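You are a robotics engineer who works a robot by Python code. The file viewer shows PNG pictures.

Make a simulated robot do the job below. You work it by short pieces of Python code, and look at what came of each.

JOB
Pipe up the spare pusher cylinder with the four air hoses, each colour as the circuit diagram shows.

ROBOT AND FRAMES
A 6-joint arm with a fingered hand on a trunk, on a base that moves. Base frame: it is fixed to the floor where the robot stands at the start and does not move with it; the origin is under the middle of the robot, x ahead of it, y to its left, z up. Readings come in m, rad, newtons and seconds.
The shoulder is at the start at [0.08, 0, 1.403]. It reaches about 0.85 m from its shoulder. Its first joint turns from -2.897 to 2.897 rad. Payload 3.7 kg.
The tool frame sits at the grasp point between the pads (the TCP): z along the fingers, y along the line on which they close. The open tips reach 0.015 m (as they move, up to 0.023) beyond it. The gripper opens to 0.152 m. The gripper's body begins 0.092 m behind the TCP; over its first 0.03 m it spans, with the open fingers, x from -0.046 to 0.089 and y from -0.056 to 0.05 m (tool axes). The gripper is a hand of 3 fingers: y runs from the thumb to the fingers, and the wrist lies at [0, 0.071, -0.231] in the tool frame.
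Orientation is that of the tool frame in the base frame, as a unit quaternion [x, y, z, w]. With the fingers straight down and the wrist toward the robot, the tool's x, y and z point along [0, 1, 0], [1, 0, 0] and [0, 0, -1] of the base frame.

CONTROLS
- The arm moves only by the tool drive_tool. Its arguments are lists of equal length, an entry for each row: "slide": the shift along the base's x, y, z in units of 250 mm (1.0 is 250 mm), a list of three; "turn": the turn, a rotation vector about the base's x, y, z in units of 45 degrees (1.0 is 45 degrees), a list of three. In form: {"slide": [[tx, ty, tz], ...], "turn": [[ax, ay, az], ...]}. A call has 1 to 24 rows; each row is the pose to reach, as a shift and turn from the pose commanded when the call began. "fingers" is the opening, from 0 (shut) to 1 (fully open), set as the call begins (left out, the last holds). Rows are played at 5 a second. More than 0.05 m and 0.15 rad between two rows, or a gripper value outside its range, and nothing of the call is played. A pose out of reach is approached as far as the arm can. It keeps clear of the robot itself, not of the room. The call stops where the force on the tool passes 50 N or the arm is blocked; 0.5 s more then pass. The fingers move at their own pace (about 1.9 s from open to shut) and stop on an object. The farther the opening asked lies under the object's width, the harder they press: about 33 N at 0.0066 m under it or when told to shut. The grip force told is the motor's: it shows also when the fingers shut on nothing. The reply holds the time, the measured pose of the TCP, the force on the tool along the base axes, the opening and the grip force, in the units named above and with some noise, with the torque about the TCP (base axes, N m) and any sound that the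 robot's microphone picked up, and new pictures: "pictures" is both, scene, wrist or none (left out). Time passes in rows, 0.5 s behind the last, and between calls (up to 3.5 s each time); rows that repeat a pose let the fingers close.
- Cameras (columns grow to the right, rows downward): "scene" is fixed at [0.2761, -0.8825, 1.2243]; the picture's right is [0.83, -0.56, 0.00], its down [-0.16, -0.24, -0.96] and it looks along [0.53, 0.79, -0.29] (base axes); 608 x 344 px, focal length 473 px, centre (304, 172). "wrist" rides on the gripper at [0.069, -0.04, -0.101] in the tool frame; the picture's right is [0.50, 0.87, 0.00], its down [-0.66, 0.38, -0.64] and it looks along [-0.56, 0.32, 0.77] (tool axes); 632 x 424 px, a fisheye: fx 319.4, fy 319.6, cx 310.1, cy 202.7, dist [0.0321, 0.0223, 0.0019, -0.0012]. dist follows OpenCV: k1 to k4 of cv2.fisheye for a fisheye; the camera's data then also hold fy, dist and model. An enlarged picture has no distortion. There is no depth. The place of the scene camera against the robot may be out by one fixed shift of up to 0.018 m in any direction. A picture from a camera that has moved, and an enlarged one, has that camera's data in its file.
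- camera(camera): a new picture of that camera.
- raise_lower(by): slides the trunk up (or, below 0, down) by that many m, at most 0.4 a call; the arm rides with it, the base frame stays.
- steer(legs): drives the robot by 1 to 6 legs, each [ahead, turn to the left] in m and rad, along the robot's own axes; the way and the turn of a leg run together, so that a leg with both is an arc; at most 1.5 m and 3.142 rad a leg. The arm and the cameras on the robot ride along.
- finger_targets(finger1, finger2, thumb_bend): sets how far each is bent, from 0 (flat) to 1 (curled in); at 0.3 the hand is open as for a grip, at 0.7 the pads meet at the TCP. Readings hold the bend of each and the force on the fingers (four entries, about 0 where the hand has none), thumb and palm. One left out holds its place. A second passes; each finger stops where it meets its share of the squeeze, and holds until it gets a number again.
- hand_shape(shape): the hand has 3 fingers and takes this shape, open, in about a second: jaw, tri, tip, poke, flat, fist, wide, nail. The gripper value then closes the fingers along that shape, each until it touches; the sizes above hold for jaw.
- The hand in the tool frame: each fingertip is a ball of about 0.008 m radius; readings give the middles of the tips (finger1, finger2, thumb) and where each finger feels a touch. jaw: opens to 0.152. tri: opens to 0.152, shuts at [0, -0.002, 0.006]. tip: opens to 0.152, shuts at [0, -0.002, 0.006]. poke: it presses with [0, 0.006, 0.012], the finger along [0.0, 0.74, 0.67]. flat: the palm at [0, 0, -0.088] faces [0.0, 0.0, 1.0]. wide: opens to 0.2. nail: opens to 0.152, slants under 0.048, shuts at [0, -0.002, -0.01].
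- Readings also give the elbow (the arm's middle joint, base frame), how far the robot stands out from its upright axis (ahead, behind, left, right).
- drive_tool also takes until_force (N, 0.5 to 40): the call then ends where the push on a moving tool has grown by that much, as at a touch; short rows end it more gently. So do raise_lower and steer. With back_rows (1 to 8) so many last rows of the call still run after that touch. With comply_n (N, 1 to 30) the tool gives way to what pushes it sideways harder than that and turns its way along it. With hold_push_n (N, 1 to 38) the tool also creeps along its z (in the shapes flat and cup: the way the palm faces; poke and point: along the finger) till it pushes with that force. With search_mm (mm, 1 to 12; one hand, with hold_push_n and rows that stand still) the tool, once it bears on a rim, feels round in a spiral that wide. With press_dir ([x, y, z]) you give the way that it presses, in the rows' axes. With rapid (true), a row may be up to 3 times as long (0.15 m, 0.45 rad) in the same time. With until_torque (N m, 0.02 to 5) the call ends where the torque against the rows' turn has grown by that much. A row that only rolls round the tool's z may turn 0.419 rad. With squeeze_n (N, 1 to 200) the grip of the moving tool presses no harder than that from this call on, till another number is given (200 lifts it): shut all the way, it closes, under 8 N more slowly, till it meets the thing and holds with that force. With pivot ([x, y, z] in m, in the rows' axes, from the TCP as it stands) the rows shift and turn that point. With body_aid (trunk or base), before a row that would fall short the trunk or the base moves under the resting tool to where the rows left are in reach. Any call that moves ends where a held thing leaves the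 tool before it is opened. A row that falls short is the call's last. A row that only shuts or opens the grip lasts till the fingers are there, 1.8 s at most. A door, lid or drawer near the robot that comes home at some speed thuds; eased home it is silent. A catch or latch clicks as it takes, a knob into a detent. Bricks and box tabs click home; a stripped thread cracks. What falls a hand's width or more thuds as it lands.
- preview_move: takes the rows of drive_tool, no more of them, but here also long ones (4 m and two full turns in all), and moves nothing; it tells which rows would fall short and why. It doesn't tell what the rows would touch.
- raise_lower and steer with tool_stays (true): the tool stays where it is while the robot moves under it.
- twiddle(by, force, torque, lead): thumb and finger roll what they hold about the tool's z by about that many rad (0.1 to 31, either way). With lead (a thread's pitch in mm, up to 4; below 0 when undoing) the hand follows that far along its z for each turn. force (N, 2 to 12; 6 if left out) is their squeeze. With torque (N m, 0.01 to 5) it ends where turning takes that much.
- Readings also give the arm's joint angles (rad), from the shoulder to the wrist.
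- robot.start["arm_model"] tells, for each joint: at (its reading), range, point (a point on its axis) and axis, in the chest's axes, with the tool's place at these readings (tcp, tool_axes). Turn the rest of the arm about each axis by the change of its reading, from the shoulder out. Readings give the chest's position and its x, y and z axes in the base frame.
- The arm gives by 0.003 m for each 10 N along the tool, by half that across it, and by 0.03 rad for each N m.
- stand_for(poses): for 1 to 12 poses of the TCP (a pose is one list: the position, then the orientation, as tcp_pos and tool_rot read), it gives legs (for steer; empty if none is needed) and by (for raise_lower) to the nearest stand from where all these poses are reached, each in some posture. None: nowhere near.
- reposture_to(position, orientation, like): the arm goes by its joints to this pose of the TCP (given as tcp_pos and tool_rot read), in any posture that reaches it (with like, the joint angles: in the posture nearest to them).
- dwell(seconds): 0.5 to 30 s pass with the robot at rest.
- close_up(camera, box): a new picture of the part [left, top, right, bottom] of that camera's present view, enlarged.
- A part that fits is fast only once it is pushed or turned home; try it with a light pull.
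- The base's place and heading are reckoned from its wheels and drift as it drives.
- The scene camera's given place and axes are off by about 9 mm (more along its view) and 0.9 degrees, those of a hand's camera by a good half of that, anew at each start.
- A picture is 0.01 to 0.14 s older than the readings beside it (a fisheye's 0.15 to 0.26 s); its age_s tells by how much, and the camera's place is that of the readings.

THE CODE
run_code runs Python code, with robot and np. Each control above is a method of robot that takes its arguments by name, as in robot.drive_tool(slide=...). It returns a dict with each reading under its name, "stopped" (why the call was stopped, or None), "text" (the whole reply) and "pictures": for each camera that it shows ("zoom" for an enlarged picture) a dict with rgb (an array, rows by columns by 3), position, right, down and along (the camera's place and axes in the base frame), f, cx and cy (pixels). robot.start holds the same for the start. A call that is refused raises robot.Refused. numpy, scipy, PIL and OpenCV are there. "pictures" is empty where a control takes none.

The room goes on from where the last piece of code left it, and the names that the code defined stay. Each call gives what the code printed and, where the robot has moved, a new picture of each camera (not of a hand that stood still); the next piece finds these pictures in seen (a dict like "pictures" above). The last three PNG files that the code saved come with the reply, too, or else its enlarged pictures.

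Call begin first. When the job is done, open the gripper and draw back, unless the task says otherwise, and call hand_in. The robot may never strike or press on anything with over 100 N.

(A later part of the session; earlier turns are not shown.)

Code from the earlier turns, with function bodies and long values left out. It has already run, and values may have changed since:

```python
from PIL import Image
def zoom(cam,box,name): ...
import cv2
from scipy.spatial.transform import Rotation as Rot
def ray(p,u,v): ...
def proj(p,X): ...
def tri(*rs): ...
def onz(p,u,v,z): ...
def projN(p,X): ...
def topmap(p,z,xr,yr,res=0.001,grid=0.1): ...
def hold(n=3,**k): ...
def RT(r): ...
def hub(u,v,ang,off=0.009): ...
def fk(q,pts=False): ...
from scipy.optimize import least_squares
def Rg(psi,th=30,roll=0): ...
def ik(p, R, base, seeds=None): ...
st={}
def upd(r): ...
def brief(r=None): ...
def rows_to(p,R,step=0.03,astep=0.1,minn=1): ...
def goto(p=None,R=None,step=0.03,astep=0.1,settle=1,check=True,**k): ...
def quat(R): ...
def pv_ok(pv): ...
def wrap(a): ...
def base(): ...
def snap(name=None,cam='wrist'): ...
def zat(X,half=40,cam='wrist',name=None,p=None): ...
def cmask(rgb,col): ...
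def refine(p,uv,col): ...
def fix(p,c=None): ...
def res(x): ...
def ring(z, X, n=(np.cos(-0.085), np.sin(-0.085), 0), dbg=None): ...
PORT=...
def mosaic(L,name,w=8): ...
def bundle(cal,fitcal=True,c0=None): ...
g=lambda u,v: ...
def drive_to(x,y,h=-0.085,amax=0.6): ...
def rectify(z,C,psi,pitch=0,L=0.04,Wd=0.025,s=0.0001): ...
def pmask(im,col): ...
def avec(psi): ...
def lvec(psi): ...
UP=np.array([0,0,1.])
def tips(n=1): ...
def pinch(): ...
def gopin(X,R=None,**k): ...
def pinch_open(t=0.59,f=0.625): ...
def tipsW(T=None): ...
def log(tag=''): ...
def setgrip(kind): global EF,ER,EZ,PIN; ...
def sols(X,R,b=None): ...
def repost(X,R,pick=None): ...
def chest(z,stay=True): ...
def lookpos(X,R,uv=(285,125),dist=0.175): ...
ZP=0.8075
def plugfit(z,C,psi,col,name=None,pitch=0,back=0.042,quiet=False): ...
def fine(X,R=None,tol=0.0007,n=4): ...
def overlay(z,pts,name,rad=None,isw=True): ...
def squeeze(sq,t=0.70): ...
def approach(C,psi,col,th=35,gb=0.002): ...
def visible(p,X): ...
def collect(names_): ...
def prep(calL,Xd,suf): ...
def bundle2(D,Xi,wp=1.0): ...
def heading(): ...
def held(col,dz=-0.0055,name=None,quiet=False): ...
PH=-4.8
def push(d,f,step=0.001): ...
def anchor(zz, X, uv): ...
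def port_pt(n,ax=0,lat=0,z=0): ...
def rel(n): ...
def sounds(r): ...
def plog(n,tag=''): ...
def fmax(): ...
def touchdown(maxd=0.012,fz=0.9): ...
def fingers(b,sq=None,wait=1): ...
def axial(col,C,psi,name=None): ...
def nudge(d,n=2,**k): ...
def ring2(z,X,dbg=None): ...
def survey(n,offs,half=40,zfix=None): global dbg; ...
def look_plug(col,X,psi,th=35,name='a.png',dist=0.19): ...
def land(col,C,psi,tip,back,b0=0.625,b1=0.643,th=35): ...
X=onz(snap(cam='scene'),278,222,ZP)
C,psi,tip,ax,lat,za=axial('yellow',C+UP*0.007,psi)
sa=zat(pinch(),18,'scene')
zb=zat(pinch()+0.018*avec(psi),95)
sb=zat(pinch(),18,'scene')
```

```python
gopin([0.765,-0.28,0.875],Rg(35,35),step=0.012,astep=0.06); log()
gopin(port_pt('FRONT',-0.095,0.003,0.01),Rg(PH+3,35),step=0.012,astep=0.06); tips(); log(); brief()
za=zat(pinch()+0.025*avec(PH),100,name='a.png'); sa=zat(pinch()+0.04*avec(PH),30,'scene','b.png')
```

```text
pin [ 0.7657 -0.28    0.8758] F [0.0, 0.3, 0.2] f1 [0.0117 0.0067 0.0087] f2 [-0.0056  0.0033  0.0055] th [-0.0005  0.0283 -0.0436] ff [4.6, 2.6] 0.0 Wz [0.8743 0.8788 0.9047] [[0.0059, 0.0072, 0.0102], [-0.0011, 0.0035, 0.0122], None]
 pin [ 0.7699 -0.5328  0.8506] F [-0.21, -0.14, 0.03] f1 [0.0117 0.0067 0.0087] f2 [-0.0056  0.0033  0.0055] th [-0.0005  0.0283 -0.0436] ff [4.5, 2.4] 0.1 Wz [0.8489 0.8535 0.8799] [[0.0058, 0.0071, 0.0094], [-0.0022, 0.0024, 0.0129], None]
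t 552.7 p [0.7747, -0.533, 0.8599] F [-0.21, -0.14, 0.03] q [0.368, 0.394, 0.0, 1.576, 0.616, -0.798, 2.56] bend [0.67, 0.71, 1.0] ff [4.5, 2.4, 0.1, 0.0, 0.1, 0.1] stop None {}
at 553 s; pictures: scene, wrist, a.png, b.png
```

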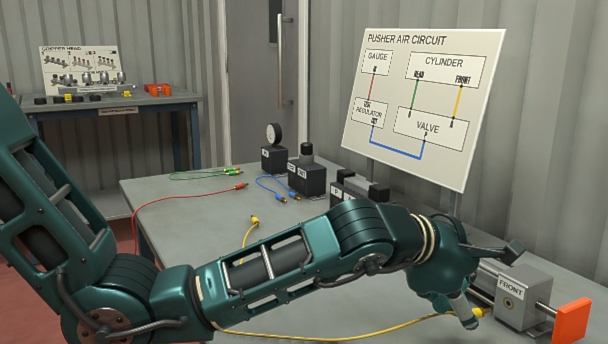

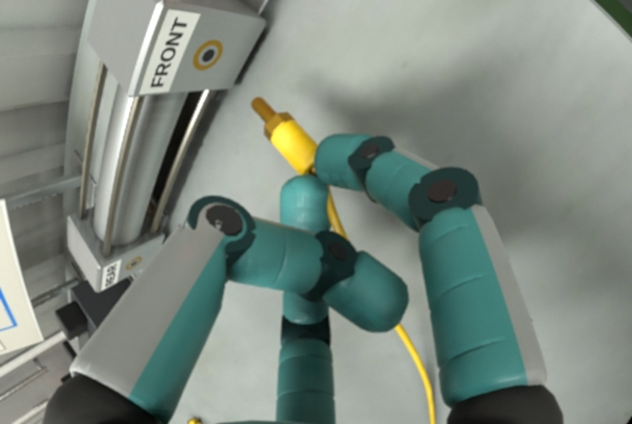

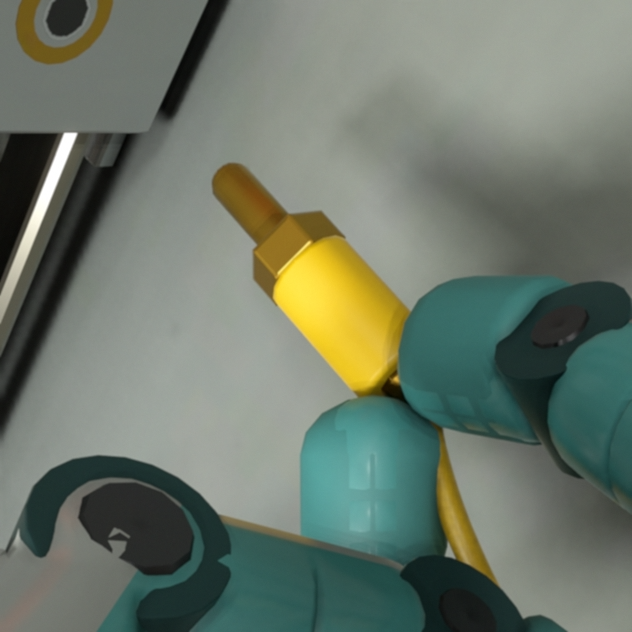

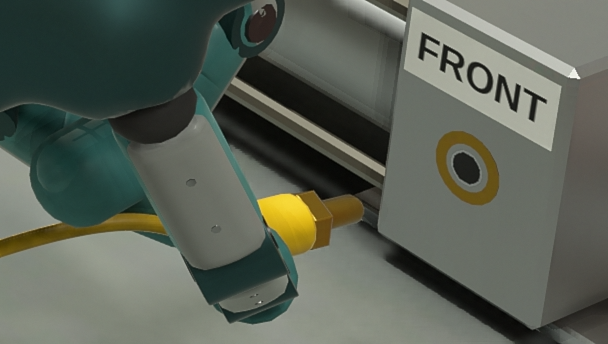

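```python
def sdf_plug(s,r):
    # s: distance behind the tip (mm), r: radius (mm)
    def box(s0,s1,R_,f):
        qx=np.abs(s-(s0+s1)/2)-((s1-s0)/2-f); qy=r-(R_-f)
        return np.hypot(np.maximum(qx,0),np.maximum(qy,0))+np.minimum(np.maximum(qx,qy),0)-f
    return np.minimum(np.minimum(box(0,20,3.3,2.0),box(16.3,22.3,7.3,0.3)),box(22.3,44.7,7.3,1.0))
def contour_rays(zz,col,tip,a):
    m=pmask(zz['rgb'],col); h=cv2.cvtColor(zz['rgb'],cv2.COLOR_RGB2HSV).astype(int)
    teal=((h[...,0]>76)&(h[...,0]<98)&(h[...,1]>70)).astype('u1'); teal=cv2.dilate(teal,np.ones((9,9),'u1'))
    n,lab,stt,cen=cv2.connectedComponentsWithStats(m); votes=np.zeros(n)
    for s in np.linspace(0.004,0.04,20):
        u,v=proj(zz,tip-s*a).astype(int); sub=lab[max(0,v-25):v+25,max(0,u-25):u+25]; votes+=np.bincount(sub.ravel(),minlength=n)
    mm=(lab==1+np.argmax(votes[1:])).astype('u1')
    cs,_=cv2.findContours(mm,cv2.RETR_EXTERNAL,cv2.CHAIN_APPROX_NONE); P=max(cs,key=len)[:,0,:]
    H_,W_=mm.shape; P=P[(teal[P[:,1],P[:,0]]==0)&(P[:,0]>1)&(P[:,1]>1)&(P[:,0]<W_-2)&(P[:,1]<H_-2)][::2]
    D=np.array([ray(zz,u,v)[1] for u,v in P]); return np.array(zz['position']),D,P
def ray_sd(o,D,tip,a):
    t0=D@(tip-0.022*a-o); T=t0[:,None]+np.linspace(-0.03,0.03,121)[None]
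    X=o+T[...,None]*D[:,None,:]-tip; s=-(X@a); r=np.linalg.norm(X+s[...,None]*a,axis=-1)
    d=sdf_plug(s*1e3,r*1e3); i=d.argmin(1); k=np.arange(len(D)); return d[k,i],s[k,i]*1e3
def dirv(ps,pt): return np.array([np.cos(np.radians(ps))*np.cos(np.radians(pt)),np.sin(np.radians(ps))*np.cos(np.radians(pt)),np.sin(np.radians(pt))])
def fit3d(zs_,col,tip,ps,pt=0,name=None,prior=None,smin=-5):
    x=np.r_[np.array(tip)*1e3,ps,pt]; CR=[contour_rays(zz,col,np.array(tip),dirv(ps,pt)) for zz in zs_]
    for thr in (9,5,2.5,1.2,0.7):
        sel=[]
        for o,D,P in CR:
            d,s=ray_sd(o,D,x[:3]/1e3,dirv(x[3],x[4])); k=(np.abs(d)<thr)&(s<44.5)&(s>smin); w=np.where((s>15)&(s<23.5),0.25,1.0); sel.append((o,D[k],w[k],P[k]))
        def res(x):
            out=[w*ray_sd(o,D,x[:3]/1e3,dirv(x[3],x[4]))[0] for o,D,w,P in sel]
            if prior: out.append(prior(x[:3]/1e3,dirv(x[3],x[4])))
            return np.concatenate(out)
        o_=least_squares(lambda y:res(x+y),np.zeros(5),loss='soft_l1',f_scale=thr/4,diff_step=None,jac=lambda y:np.array([(res(x+y+e*0.05)-res(x+y-e*0.05))/0.1 for e in np.eye(5)]).T,max_nfev=15); x=x+o_.x
    tip=x[:3]/1e3; a=dirv(x[3],x[4])
    if name:
        ims=[]
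        for zz,(o,D,w,P) in zip(zs_,sel):
            im=zz['rgb'].copy()
            for u,v in P: im[v,u]=(255,0,255)
            cv2.line(im,tuple(proj(zz,tip).astype(int)),tuple(proj(zz,tip-0.0525*a).astype(int)),(0,0,255),1)
            ims.append(np.pad(im,((0,632-im.shape[0]),(0,0),(0,0))))
        Image.fromarray(np.hstack(ims)).save(name)
    return tip,x[3],x[4],float(np.sqrt(np.mean(o_.fun**2))),[len(s[1]) for s in sel]
def both(n,col,tip,ps,pt=0,name='a.png',scene=True,smin=-5,ringhalf=40):
    # pictures of port and plug; returns the tip's offset from the port (ax, lat, up), yaw and pitch error
    p=snap(); zr_=zat(PORT[n],ringhalf,p=fix(p)); uv,rad,e,Xp,Xd,r_=ring2(zr_,PORT[n])
    zw=fix(zat(np.array(tip)-0.02*dirv(ps,pt),85,p=fix(p)))
    sh=anchor(fix(zr_),PORT[n],uv)['position']-fix(zr_)['position']; zw['position']=zw['position']+sh
    L=[zw]
    if scene:
        zs=zat(np.array(tip)-0.015*dirv(ps,pt),20,'scene'); zs['position']=zs['position']+SCSH[n]; L.append(zs)
    tip,ps,pt,rms,nn=fit3d(L,col,tip,ps,pt,name,smin=smin); d=tip-PORT[n]
    print('tip ax %.1f lat %.1f up %.1f mm, yaw %.1f pitch %.1f'%(d@avec(PH)*1e3,d@lvec(PH)*1e3,d[2]*1e3,ps-PH,pt),'rms %.2f'%rms,nn,'shift',sh*1e3,'ring',(Xd-PORT[n])*1e3)
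    return tip,ps,pt
SCSH={}
def scene_anchor(n):
    zs=zat(PORT[n],14,'scene'); X=PORT[n].copy(); best=None
    for dl in (-0.012,0,0.012):
        for dz in (-0.008,0,0.008):
            try: uv,rad,e=ring(zs,X+dl*lvec(PH)+dz*UP,n=avec(PH))
            except Exception: continue
            if best is None or e<best[2]: best=(uv,rad,e)
    uv,rad,e=best; SCSH[n]=anchor(zs,PORT[n],uv)['position']-zs['position']; print('scene anchor',uv,rad,e,SCSH[n]); return zs
zs=scene_anchor('FRONT'); Image.fromarray(zs['rgb']).save('b.png')
tip,ps,pt=both('FRONT','yellow',pinch()+0.054*avec(PH-3)-0.004*lvec(PH),PH-3)
print(fit3d([fix(za)],'yellow',tip,ps,pt),tip,ps,pt)
```

```text
scene anchor [327.2705 199.7793] 0.009484013567993643 0.3671662910291573 [-0.0001  0.0031  0.0025]
tip ax -39.9 lat 0.9 up 0.1 mm, yaw 3.1 pitch -10.6 rms 0.27 [233, 111] shift [0.0797 0.6611 0.3739] ring [-0.1317 -0.685  -0.3205]
(array([ 0.8265, -0.538 ,  0.8362]), np.float64(-3.954233001307089), np.float64(-8.43575260963237), 0.06534562184696592, [204]) [ 0.8242 -0.5389  0.8405] -1.738434358607719 -10.59096635299065
at 553 s; pictures: b.png, a.png
```

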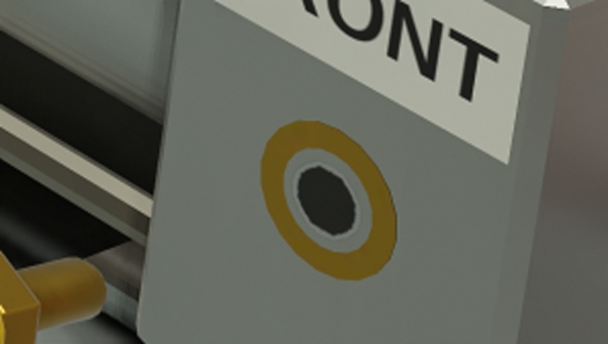

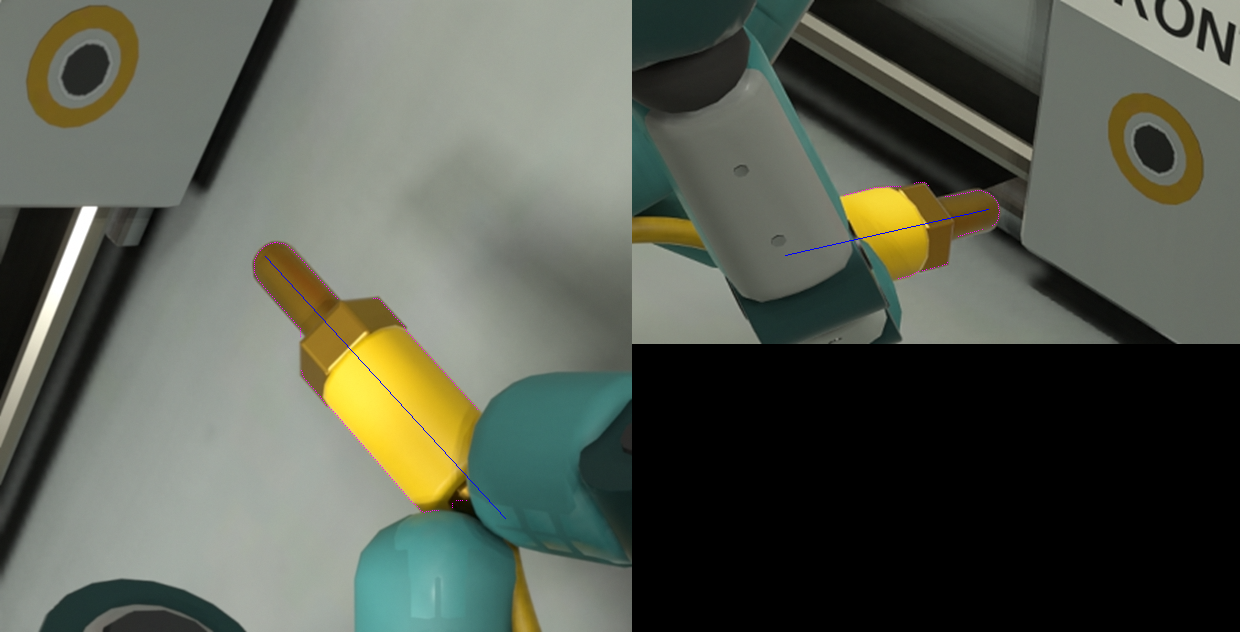

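```python
def align(n,tip,ps,pt,gap,gain=1.0,rot=True,up=0.0):
    a=dirv(ps,pt); w=np.cross(a,avec(PH))*gain if rot else np.zeros(3); Q=Rot.from_rotvec(w).as_matrix()
    tgt=port_pt(n,-gap,0,up); p=tgt+Q@(st['p']-tip)
    goto(p,Q@st['R'],step=0.006,astep=0.04,settle=3); a=Q@a
    return tgt,np.degrees(np.arctan2(a[1],a[0])),np.degrees(np.arcsin(a[2]))
tip,ps,pt=align('FRONT',tip,ps-1,pt+1,0.012); log()
tip,ps,pt=both('FRONT','yellow',tip,ps,pt)
```

```text
pin [ 0.7968 -0.5344  0.8412] F [0.0, -0.29, -0.26] f1 [0.0117 0.0067 0.0087] f2 [-0.0056  0.0033  0.0055] th [-0.0005  0.0283 -0.0436] ff [4.4, 2.6] 0.0 Wz [0.8403 0.845  0.8624] [[0.0065, 0.0068, 0.0094], [-0.0021, 0.0027, 0.0126], None]
tip ax -10.2 lat -0.4 up 2.3 mm, yaw -1.6 pitch 2.5 rms 0.23 [193, 136] shift [-0.0806 -0.6164 -0.3868] ring [-0.1425  0.5117  0.6003]
at 555 s; pictures: scene, wrist, a.png
```

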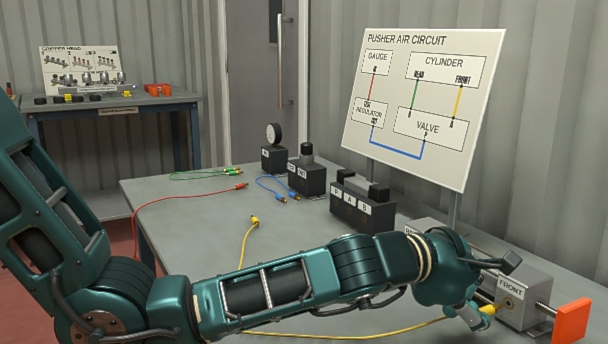

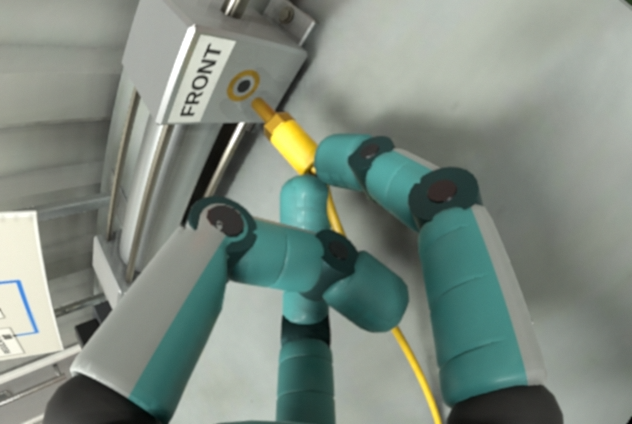

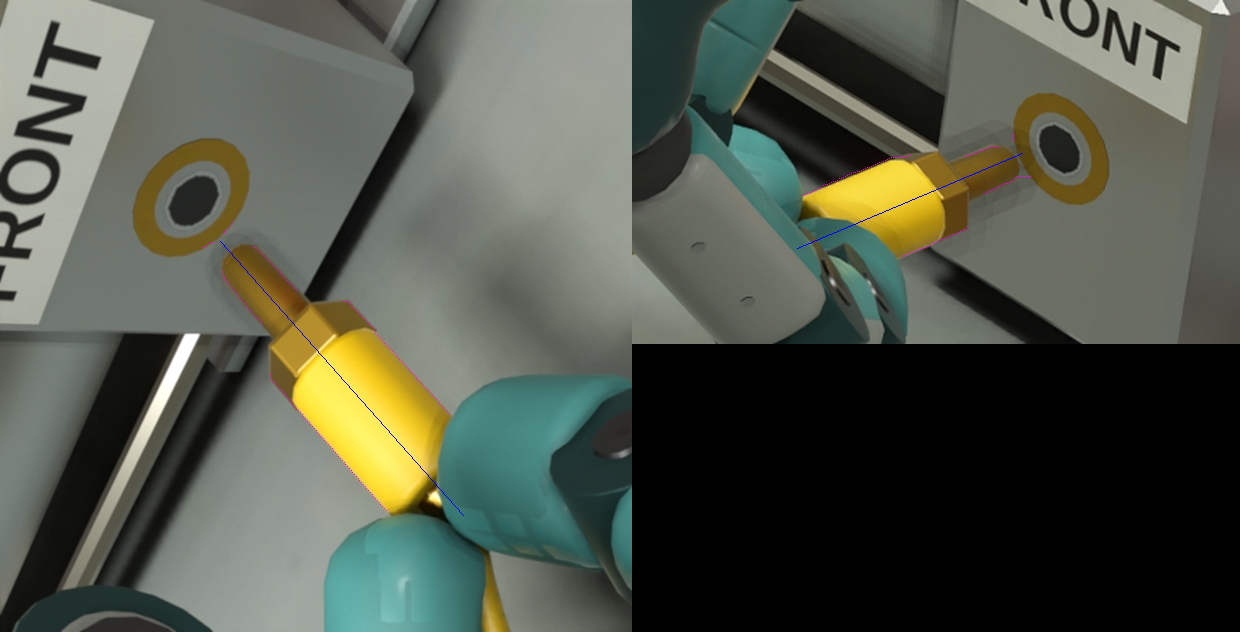

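```python
def pmask(im,col,k=15):
    h=cv2.cvtColor(cv2.GaussianBlur(im,(0,0),1.0),cv2.COLOR_RGB2HSV).astype(int); H,S,V=h[...,0],h[...,1],h[...,2]
    m=(S>95)&(V>35)&((H<38)|(H>165))
    if col=='blue': m|=(S>70)&(H>98)&(H<125)&(V>50)
    if col=='green': m|=(S>80)&(H>45)&(H<76)&(V>45)
    m|=(V>235)
    return cv2.morphologyEx(m.astype('u1'),cv2.MORPH_CLOSE,np.ones((k,k),'u1'))
CURP=[None]
def contour_rays(zz,col,tip,a):
    m=pmask(zz['rgb'],col,3); h=cv2.cvtColor(zz['rgb'],cv2.COLOR_RGB2HSV).astype(int)
    occ=((h[...,0]>76)&(h[...,0]<98)&(h[...,1]>70)).astype('u1'); occ=cv2.morphologyEx(occ,cv2.MORPH_OPEN,np.ones((5,5),'u1'))
    if CURP[0]:
        an=np.linspace(0,2*np.pi,40); pts=np.array([proj(zz,port_pt(CURP[0],0,0.0101*np.cos(t),0.0101*np.sin(t))) for t in an]).astype('i4')
        rm=np.zeros_like(m); cv2.fillPoly(rm,[pts],1); m[rm>0]=0; occ|=rm
    occ=cv2.dilate(occ,np.ones((7,7),'u1'))
    n,lab,stt,cen=cv2.connectedComponentsWithStats(m); votes=np.zeros(n)
    for s in np.linspace(0.004,0.04,20):
        u,v=proj(zz,tip-s*a).astype(int); sub=lab[max(0,v-25):max(0,v+25),max(0,u-25):max(0,u+25)]; votes+=np.bincount(sub.ravel(),minlength=n)
    mm=(lab==1+np.argmax(votes[1:])).astype('u1')
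    cs,_=cv2.findContours(mm,cv2.RETR_EXTERNAL,cv2.CHAIN_APPROX_NONE); P=max(cs,key=len)[:,0,:]
    H_,W_=mm.shape; P=P[(occ[P[:,1],P[:,0]]==0)&(P[:,0]>1)&(P[:,1]>1)&(P[:,0]<W_-2)&(P[:,1]<H_-2)][::2]
    D=np.array([ray(zz,u,v)[1] for u,v in P]); return np.array(zz['position']),D,P
DIM=[3.3,7.3,44.7]
def sdf_plug(s,r):
    def box(s0,s1,R_,f):
        qx=np.abs(s-(s0+s1)/2)-((s1-s0)/2-f); qy=r-(R_-f)
        return np.hypot(np.maximum(qx,0),np.maximum(qy,0))+np.minimum(np.maximum(qx,qy),0)-f
    k=DIM[2]/44.7
    return np.minimum(np.minimum(box(0,20,DIM[0],2.0),box(16.3*k,22.3*k,DIM[1],0.3)),box(22.3*k,DIM[2],DIM[1],1.0))
CURP[0]='FRONT'; t0=port_pt('FRONT',-0.0125,0,0.001)
for sc in (1.0,0.98,0.96,0.94):
    DIM=[3.3*sc,7.3*sc,44.7*sc]; print(sc,end=' '); tip,ps,pt=both('FRONT','yellow',t0,PH,0)
```

```text
1.0 tip ax -12.0 lat 1.1 up 0.3 mm, yaw 2.2 pitch -2.4 rms 0.22 [228, 148] shift [-0.0794 -0.6162 -0.3854] ring [-0.1683  0.4998  0.6224]
0.98 tip ax -12.7 lat 0.5 up 1.1 mm, yaw 0.9 pitch -0.8 rms 0.14 [246, 149] shift [-0.0797 -0.6181 -0.3868] ring [-0.1518  0.5094  0.6083]
0.96 tip ax -13.6 lat -0.2 up 2.0 mm, yaw -0.2 pitch 0.4 rms 0.14 [255, 155] shift [-0.0814 -0.6178 -0.3884] ring [-0.1504  0.5088  0.6103]
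0.94 tip ax -14.6 lat -0.9 up 2.9 mm, yaw -1.2 pitch 1.4 rms 0.20 [264, 156] shift [-0.0808 -0.6171 -0.3874] ring [-0.1589  0.5045  0.6167]
at 555 s; pictures: a.png
```

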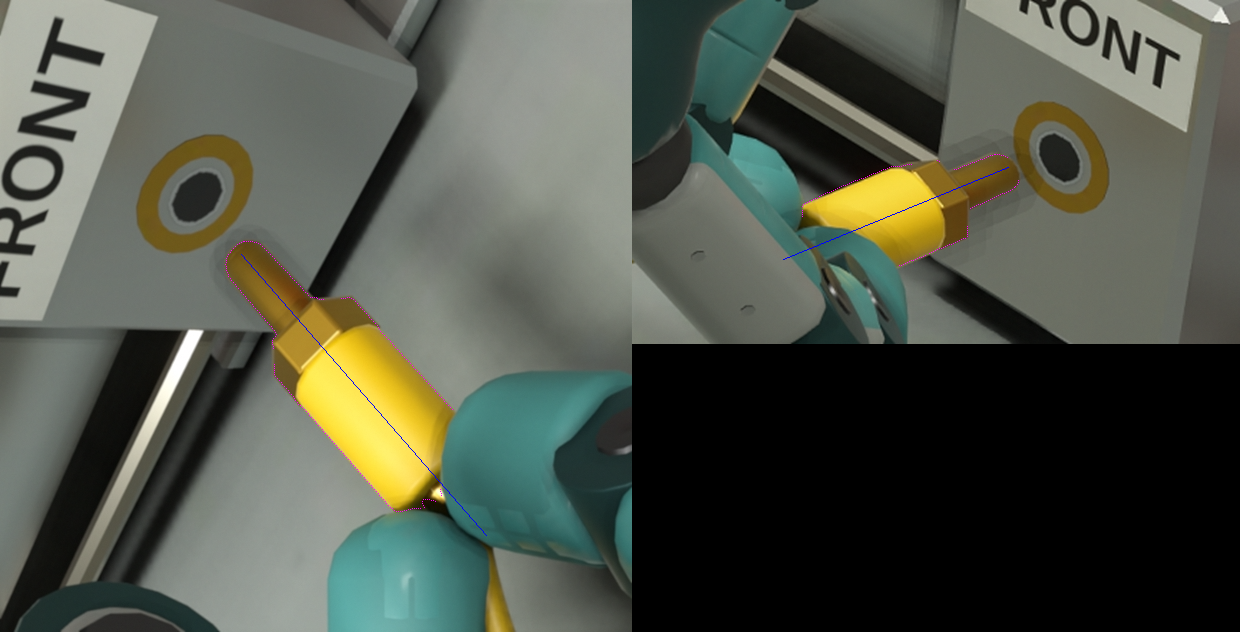

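```python
DIM=[3.3*0.97,7.3*0.97,44.7*0.97]
tip,ps,pt=both('FRONT','yellow',t0,PH,0)
for i in range(3):
    nudge(port_pt('FRONT',-0.009)-tip); tip,ps,pt=both('FRONT','yellow',port_pt('FRONT',-0.009),PH,0)
    d=tip-PORT['FRONT']
    if abs(d@lvec(PH))<0.0008 and abs(d[2])<0.0008: break
off=tip-pinch()
def depth(n): return (pinch()+off-PORT[n])@avec(PH)*1e3
push(0.016,4,0.001); tips(); plog('FRONT'); print('depth',depth('FRONT'))
za=zat(pinch()+0.025*avec(PH),100,name='b.png'); sa=zat(pinch()+0.035*avec(PH),24,'scene','c.png')
```

```text
tip ax -13.1 lat 0.2 up 1.5 mm, yaw 0.2 pitch -0.1 rms 0.13 [256, 155] shift [-0.0802 -0.6175 -0.3869] ring [-0.1319  0.5178  0.5899]
tip ax -9.2 lat -0.6 up 0.0 mm, yaw -0.2 pitch 0.4 rms 0.14 [242, 140] shift [-0.3018  0.4724 -0.0688] ring [-0.5834 -0.9118  0.9351]
STOPPED stopped in row 17: the force on the tool changed by as much as was asked; the commanded pose now lies on the row's line, as far along as the tool got
 rel [-0.0517  0.0039 -0.002 ] Fa -2.9 Fl -0.0 Fz -0.5 ff [5.8, 3.6] x [0.0105, -0.0059] [[0.0075, 0.005, 0.0117], [-0.0045, 0.0027, 0.0143]] 
depth 2.9791724396011037
at 560 s; pictures: scene, wrist, a.png, b.png, c.png
```

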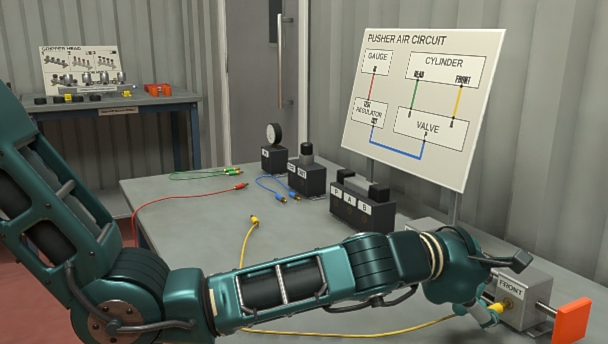

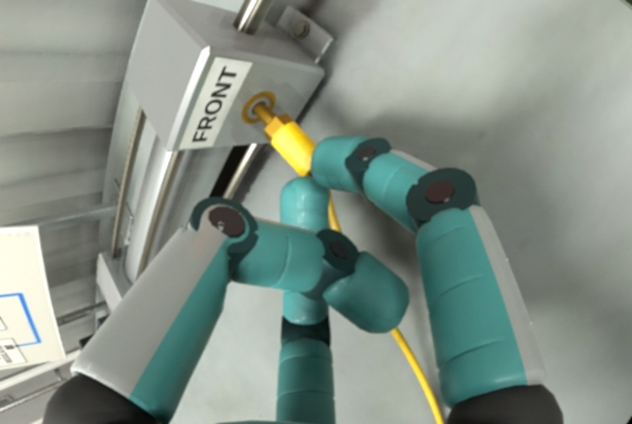

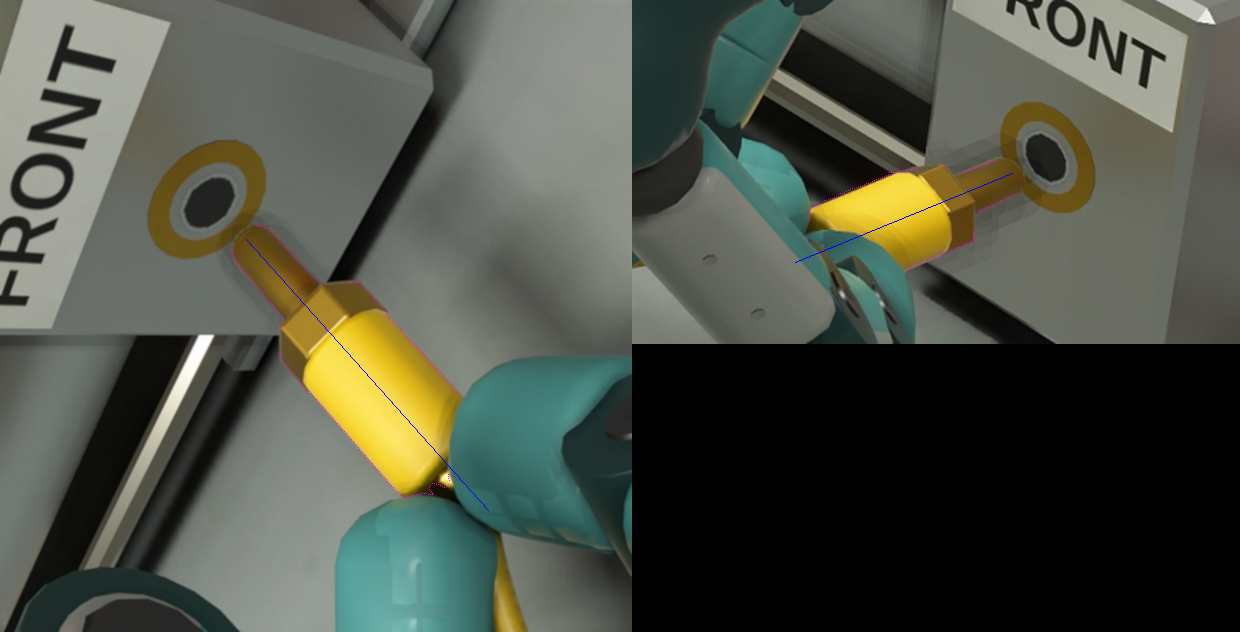

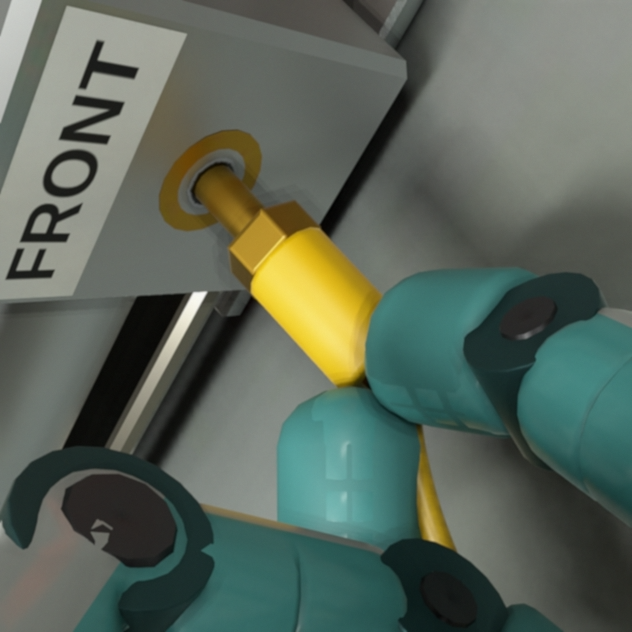

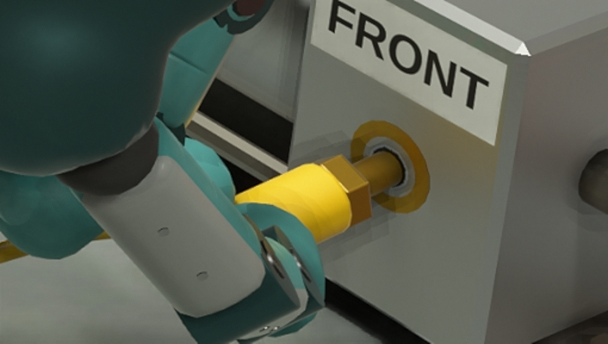

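```python
for i in range(6):
    nudge(0.0015*avec(PH)); plog('FRONT','%d depth %.1f'%(i,depth('FRONT')))
    F=np.array(st['r']['mean force'])
    if -F@avec(PH)>12 or np.hypot(F@lvec(PH),F[2])>4: break
za=zat(pinch()+0.025*avec(PH),100,name='b.png'); sa=zat(pinch()+0.035*avec(PH),24,'scene','c.png')
```

```text
0 depth 3.3 rel [-0.0514  0.0038 -0.0025] Fa -5.2 Fl -0.1 Fz -0.1 ff [5.8, 4.7] x [0.0105, -0.0059] [[0.0075, 0.0049, 0.0122], [-0.0039, 0.0013, 0.0141]] 
1 depth 4.3 rel [-0.0504  0.0035 -0.0024] Fa -7.9 Fl 1.3 Fz -0.6 ff [5.5, 6.5] x [0.0105, -0.006] [[0.0069, 0.0046, 0.0115], [-0.0051, 0.0029, 0.0132]] 
2 depth 5.6 rel [-0.049   0.0033 -0.0018] Fa -7.7 Fl -0.5 Fz -0.1 ff [6.3, 4.0] x [0.0105, -0.0072] [[0.0076, 0.0037, 0.013], [-0.0043, 0.0027, 0.0132]] 
3 depth 6.2 rel [-0.0485  0.0025 -0.0016] Fa -10.0 Fl -0.4 Fz -0.2 ff [7.4, 5.3] x [0.0105, -0.0072] [[0.0081, 0.004, 0.0133], [-0.0047, 0.0034, 0.0137]] 
4 depth 8.3 rel [-0.0464  0.0026 -0.0011] Fa -12.3 Fl -0.0 Fz -0.5 ff [9.2, 5.7] x [0.01, -0.0072] [[0.0082, 0.0038, 0.0132], [-0.0039, 0.0047, 0.0143]]
at 566 s; pictures: scene, wrist, b.png, c.png
```

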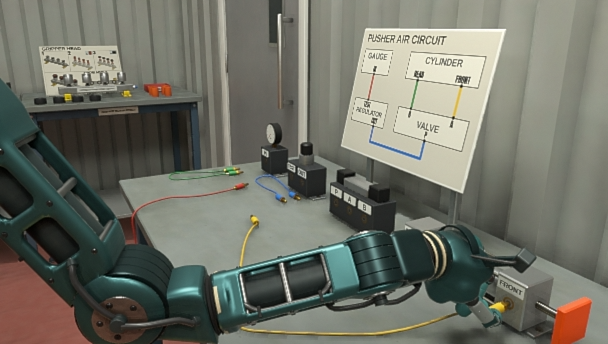

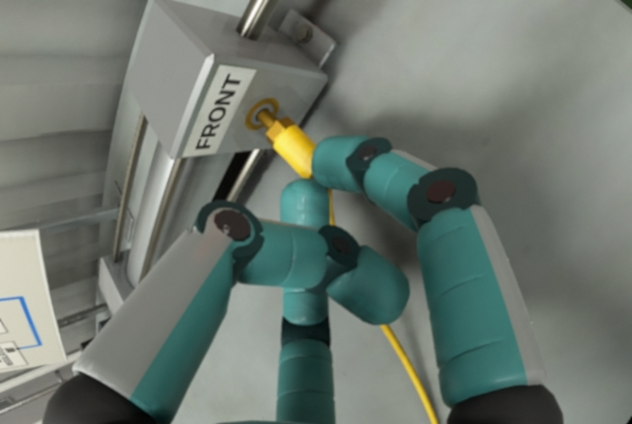

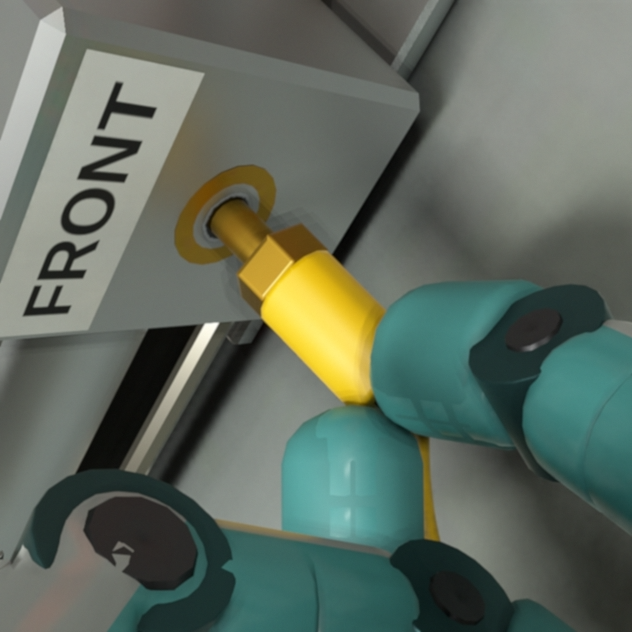

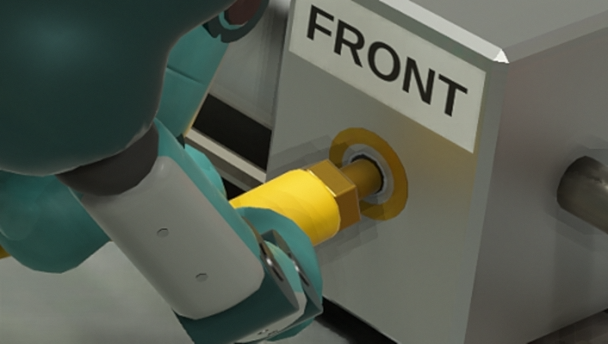

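```python
for i in range(9):
    nudge(0.0015*avec(PH)); plog('FRONT','%d depth %.1f'%(i,depth('FRONT')))
    F=np.array(st['r']['mean force'])
    if -F@avec(PH)>24 or np.hypot(F@lvec(PH),F[2])>5 or sounds(st['r']): break
za=zat(pinch()+0.025*avec(PH),100,name='b.png'); sa=zat(pinch()+0.035*avec(PH),24,'scene','c.png')
```

```text
0 depth 9.5 rel [-0.0452  0.0033 -0.0012] Fa -12.3 Fl 0.2 Fz 0.8 ff [9.1, 7.2] x [0.01, -0.0071] [[0.0079, 0.0032, 0.0113], [-0.0047, 0.0048, 0.0137]] 
1 depth 9.6 rel [-0.0451  0.0027 -0.0001] Fa -13.1 Fl -0.7 Fz 1.1 ff [9.4, 4.2] x [0.01, -0.0071] [[0.0081, 0.0035, 0.012], [-0.0033, 0.004, 0.0138]] 
2 depth 11.7 rel [-0.043   0.0014  0.    ] Fa -12.9 Fl -0.9 Fz 1.4 ff [10.0, 4.1] x [0.01, -0.0071] [[0.0076, 0.0037, 0.0119], [-0.0032, 0.0049, 0.0133]] 
3 depth 11.9 rel [-0.0428  0.0012  0.    ] Fa -14.9 Fl -0.2 Fz 2.0 ff [10.5, 5.0] x [0.01, -0.008] [[0.0079, 0.0043, 0.0119], [-0.0041, 0.0052, 0.0131]] 
4 depth 11.5 rel [-0.0432  0.0016 -0.0012] Fa -17.2 Fl -1.0 Fz 2.2 ff [12.9, 5.5] x [0.01, -0.008] [[0.0087, 0.0039, 0.0122], [-0.0033, 0.0051, 0.0132]] 
5 depth 13.5 rel [-0.0412  0.0016  0.0011] Fa -19.3 Fl -1.3 Fz 3.4 ff [14.2, 4.4] x [0.0119, -0.008] [[0.0071, 0.0047, 0.0106], [-0.0043, 0.0058, 0.0136]] 
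6 depth 21.8 rel [-0.0329  0.0016  0.0022] Fa -8.6 Fl -1.7 Fz 4.8 ff [6.3, 3.8] x [0.0124, -0.0093] [[0.008, 0.0085, 0.0105], [-0.0053, 0.0084, 0.0107]]
at 573 s; pictures: scene, wrist, b.png, c.png
```

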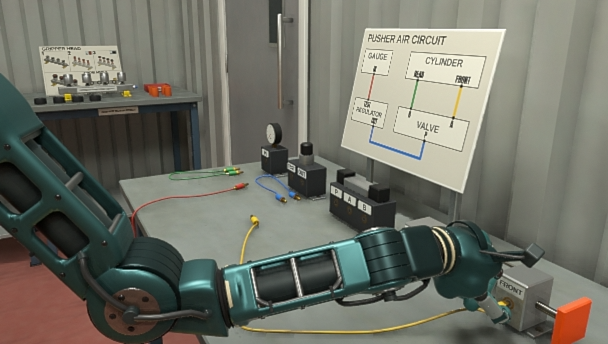

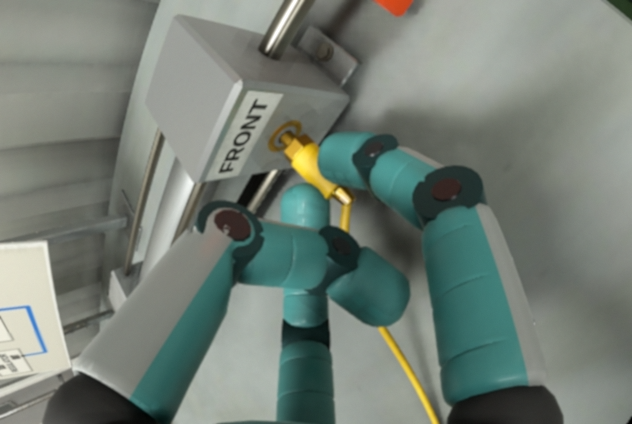

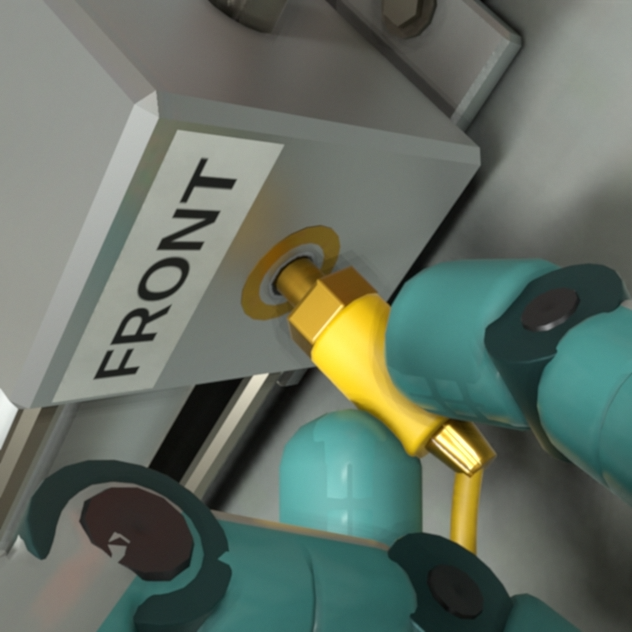

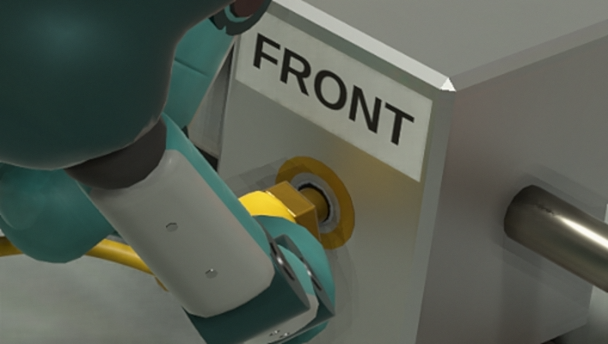

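```python
nudge(-0.003*avec(PH)-0.002*UP); plog('FRONT')
fingers(0.62,20); plog('FRONT')
nudge(-0.012*avec(PH),4); plog('FRONT')
tip,ps,pt=both('FRONT','yellow',port_pt('FRONT',0.009),PH,0,smin=12)
```

```text
rel [-0.0344  0.0003  0.0024] Fa -0.2 Fl -3.1 Fz 6.2 ff [7.2, 3.5] x [0.013, -0.0092] [[0.0076, 0.009, 0.0112], [-0.0047, 0.0091, 0.0115]] 
 rel [-0.0343  0.0036 -0.004 ] Fa 0.4 Fl 0.2 Fz 0.2 ff [0.1, 0.0] x [0.0208, -0.0207] None 
 rel [-0.0484  0.0038 -0.0038] Fa -0.0 Fl 0.0 Fz -0.1 ff [0.1, 0.0] x [0.0208, -0.0207] None 
tip ax 7.8 lat -1.1 up 1.4 mm, yaw -0.9 pitch 2.7 rms 0.21 [197, 125] shift [-0.702  -0.0282 -0.6331] ring [ 0.4764 -0.1079  0.8893]
at 577 s; pictures: scene, wrist, a.png
```

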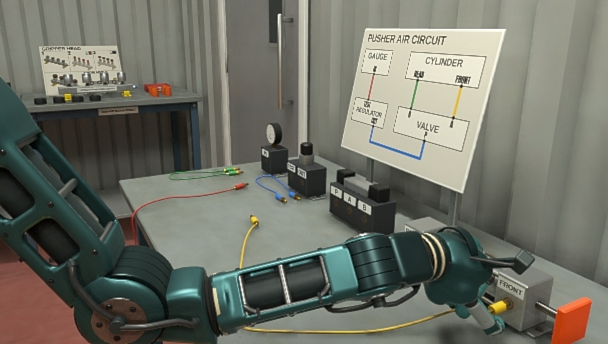

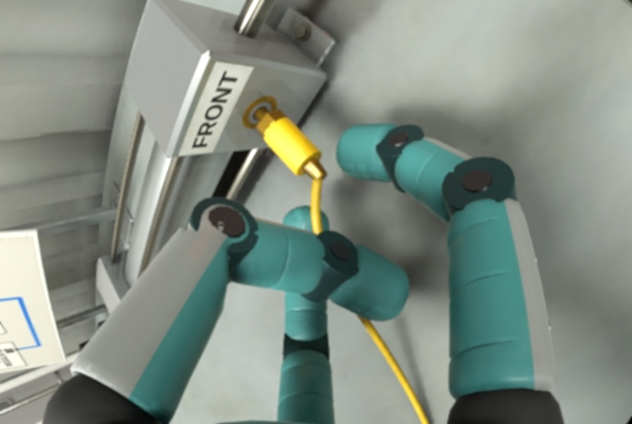

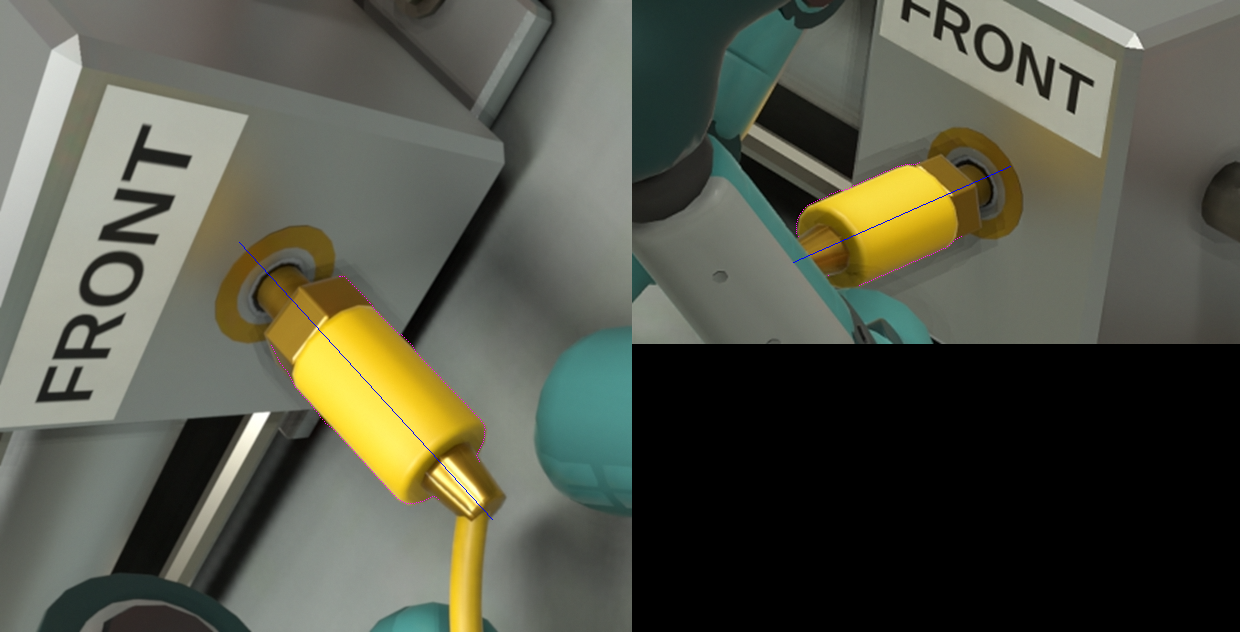

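```python
R=Rg(PH,47); print(fine(port_pt('FRONT',-0.0465,0,0.0),R,n=6),rel('FRONT'))
fingers(0.66,12); fingers(0.71,8,3); plog('FRONT'); log()
za=zat(pinch()+0.02*avec(PH),100); sa=zat(pinch()+0.025*avec(PH),24,'scene')
fingers(0.72,20,1); plog('FRONT'); log()
zb=zat(pinch()+0.02*avec(PH),100); sb=zat(pinch()+0.025*avec(PH),24,'scene')
Image.fromarray(np.hstack([za['rgb'],zb['rgb']])).save('a.png'); Image.fromarray(np.hstack([sa['rgb'],sb['rgb']])).save('b.png')
```

```text
[0.0005 0.0004 0.0001] [-0.047  -0.0005 -0.0001]
 rel [-0.0477 -0.0005 -0.0004] Fa -1.7 Fl -0.0 Fz 0.0 ff [2.2, 0.1] x [0.0118, -0.0084] [[0.0064, 0.0071, 0.0089], None] 
 pin [ 0.8163 -0.5397  0.84  ] F [-1.69, 0.11, 0.01] f1 [0.0118 0.0067 0.0068] f2 [-0.0084  0.0046  0.0072] th [-0.0001  0.0288 -0.0442] ff [2.2, 0.1] 0.0 Wz [0.8405 0.8418 0.8596] [[0.0064, 0.0071, 0.0089], None, None]
 rel [-0.0476 -0.0004 -0.0005] Fa -1.1 Fl -0.0 Fz -0.2 ff [6.2, 2.5] x [0.009, -0.0079] [[0.0037, 0.0059, 0.0079], [-0.0014, 0.006, 0.0079]] 
 pin [ 0.8164 -0.5397  0.8399] F [-1.08, 0.05, -0.16] f1 [0.009  0.0055 0.0078] f2 [-0.0079  0.0045  0.0058] th [-0.0003  0.0282 -0.0437] ff [6.2, 2.5] 0.0 Wz [0.8406 0.8428 0.8596] [[0.0037, 0.0059, 0.0079], [-0.0014, 0.006, 0.0079], None]
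at 589 s; pictures: scene, wrist, a.png, b.png
```

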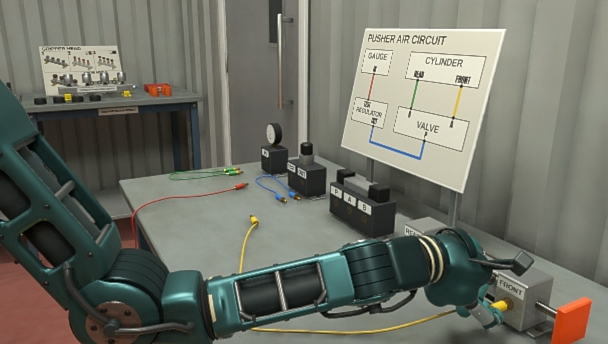

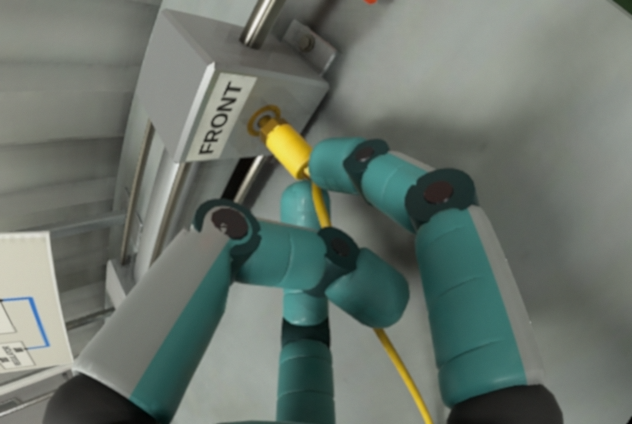

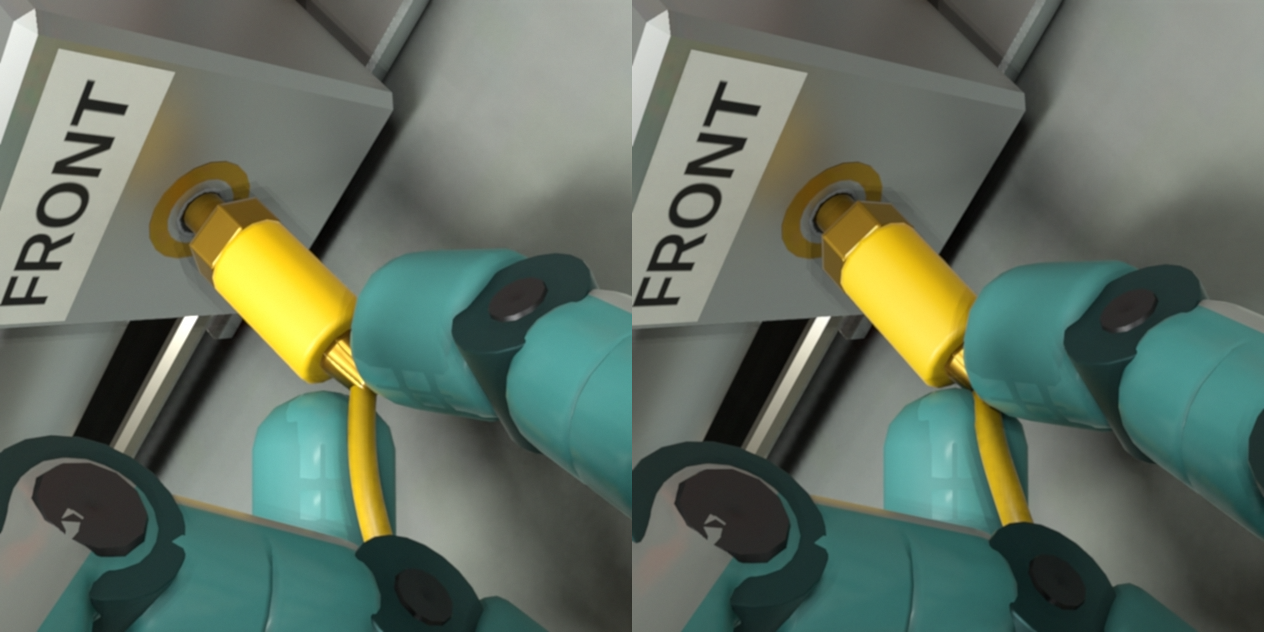

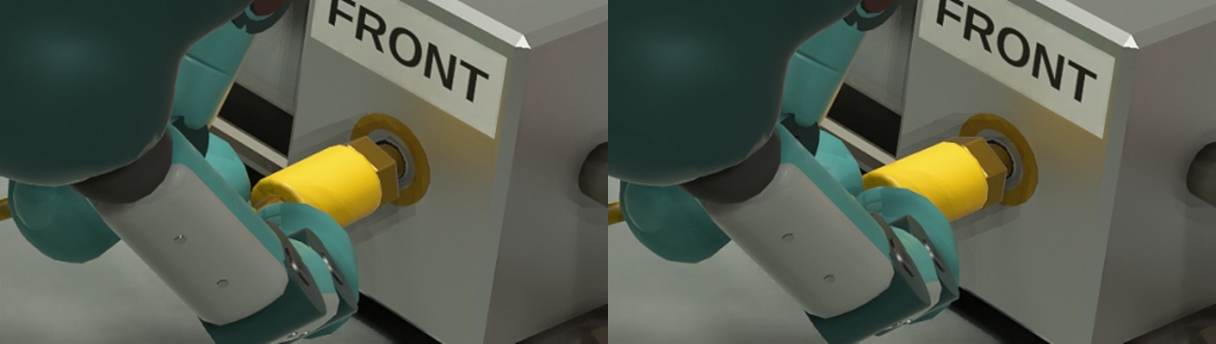

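```python
def press(n,fmaxN=24,steps=14,z0=None,l0=None,step=0.0015):
    r0=rel(n); z0=r0[2] if z0 is None else z0; l0=r0[1] if l0 is None else l0
    for i in range(steps):
        e=rel(n); c=np.clip([0.4*(l0-e[1]),0.4*(z0-e[2])],-0.0006,0.0006)
        prev=e[0]
        nudge(step*avec(PH)+c[0]*lvec(PH)+c[1]*UP); plog(n,'%d'%i)
        F=np.array(st['r']['mean force'])
        if -F@avec(PH)>fmaxN or np.hypot(F@lvec(PH),F[2])>5 or sounds(st['r']) or rel(n)[0]-prev>0.005: break
def look2(n):
    za=zat(pinch()+0.02*avec(PH),100,name='b.png'); sa=zat(pinch()+0.025*avec(PH),24,'scene','c.png')
press('FRONT',22,14); look2('FRONT')
```

```text
0 rel [-0.0464  0.0004 -0.0007] Fa -2.2 Fl 0.1 Fz 0.3 ff [6.8, 3.4] x [0.0088, -0.0076] [[0.0041, 0.0061, 0.0077], [-0.0023, 0.0053, 0.0075]] 
1 rel [-0.0459 -0.0016  0.0002] Fa -5.0 Fl 0.2 Fz -0.3 ff [7.2, 3.9] x [0.0088, -0.0078] [[0.004, 0.0057, 0.0078], [-0.002, 0.006, 0.0076]] 
2 rel [-0.0455 -0.0011  0.0001] Fa -6.0 Fl -0.2 Fz 0.2 ff [7.3, 4.1] x [0.0088, -0.0074] [[0.0037, 0.0063, 0.008], [-0.0016, 0.0061, 0.0081]] 
3 rel [-0.0445  0.0007  0.0003] Fa -7.7 Fl -0.0 Fz 0.4 ff [7.4, 4.4] x [0.0098, -0.0074] [[0.0049, 0.0055, 0.0081], [-0.0024, 0.0045, 0.0089]] 
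4 rel [-0.0434 -0.0008 -0.0001] Fa -9.6 Fl 0.3 Fz 0.6 ff [7.4, 5.9] x [0.0098, -0.0074] [[0.0035, 0.0067, 0.0081], [-0.0037, 0.0038, 0.0103]] 
5 rel [-0.0431 -0.0006 -0.0003] Fa -10.8 Fl 1.1 Fz 1.3 ff [7.3, 7.3] x [0.0098, -0.0074] [[0.0041, 0.0062, 0.0081], [-0.0037, 0.004, 0.0127]] 
6 rel [-0.0426 -0.0004 -0.0016] Fa -12.7 Fl 1.4 Fz 1.2 ff [7.1, 8.0] x [0.0098, -0.0082] [[0.0039, 0.0059, 0.0081], [-0.0047, 0.0037, 0.0115]] 
7 rel [-0.0421 -0.0007 -0.0016] Fa -15.0 Fl 2.3 Fz 1.1 ff [7.2, 9.4] x [0.0098, -0.0082] [[0.0034, 0.006, 0.0085], [-0.0043, 0.0042, 0.0126]] 
NUDGE None {'heard': 'snap'}
8 rel [-0.0389 -0.0001 -0.0001] Fa -12.1 Fl 1.5 Fz 1.1 ff [7.4, 8.7] x [0.0098, -0.0082] [[0.0041, 0.0057, 0.008], [-0.0047, 0.004, 0.0115]] {'heard': 'snap'}
at 598 s; pictures: scene, wrist, b.png, c.png
```

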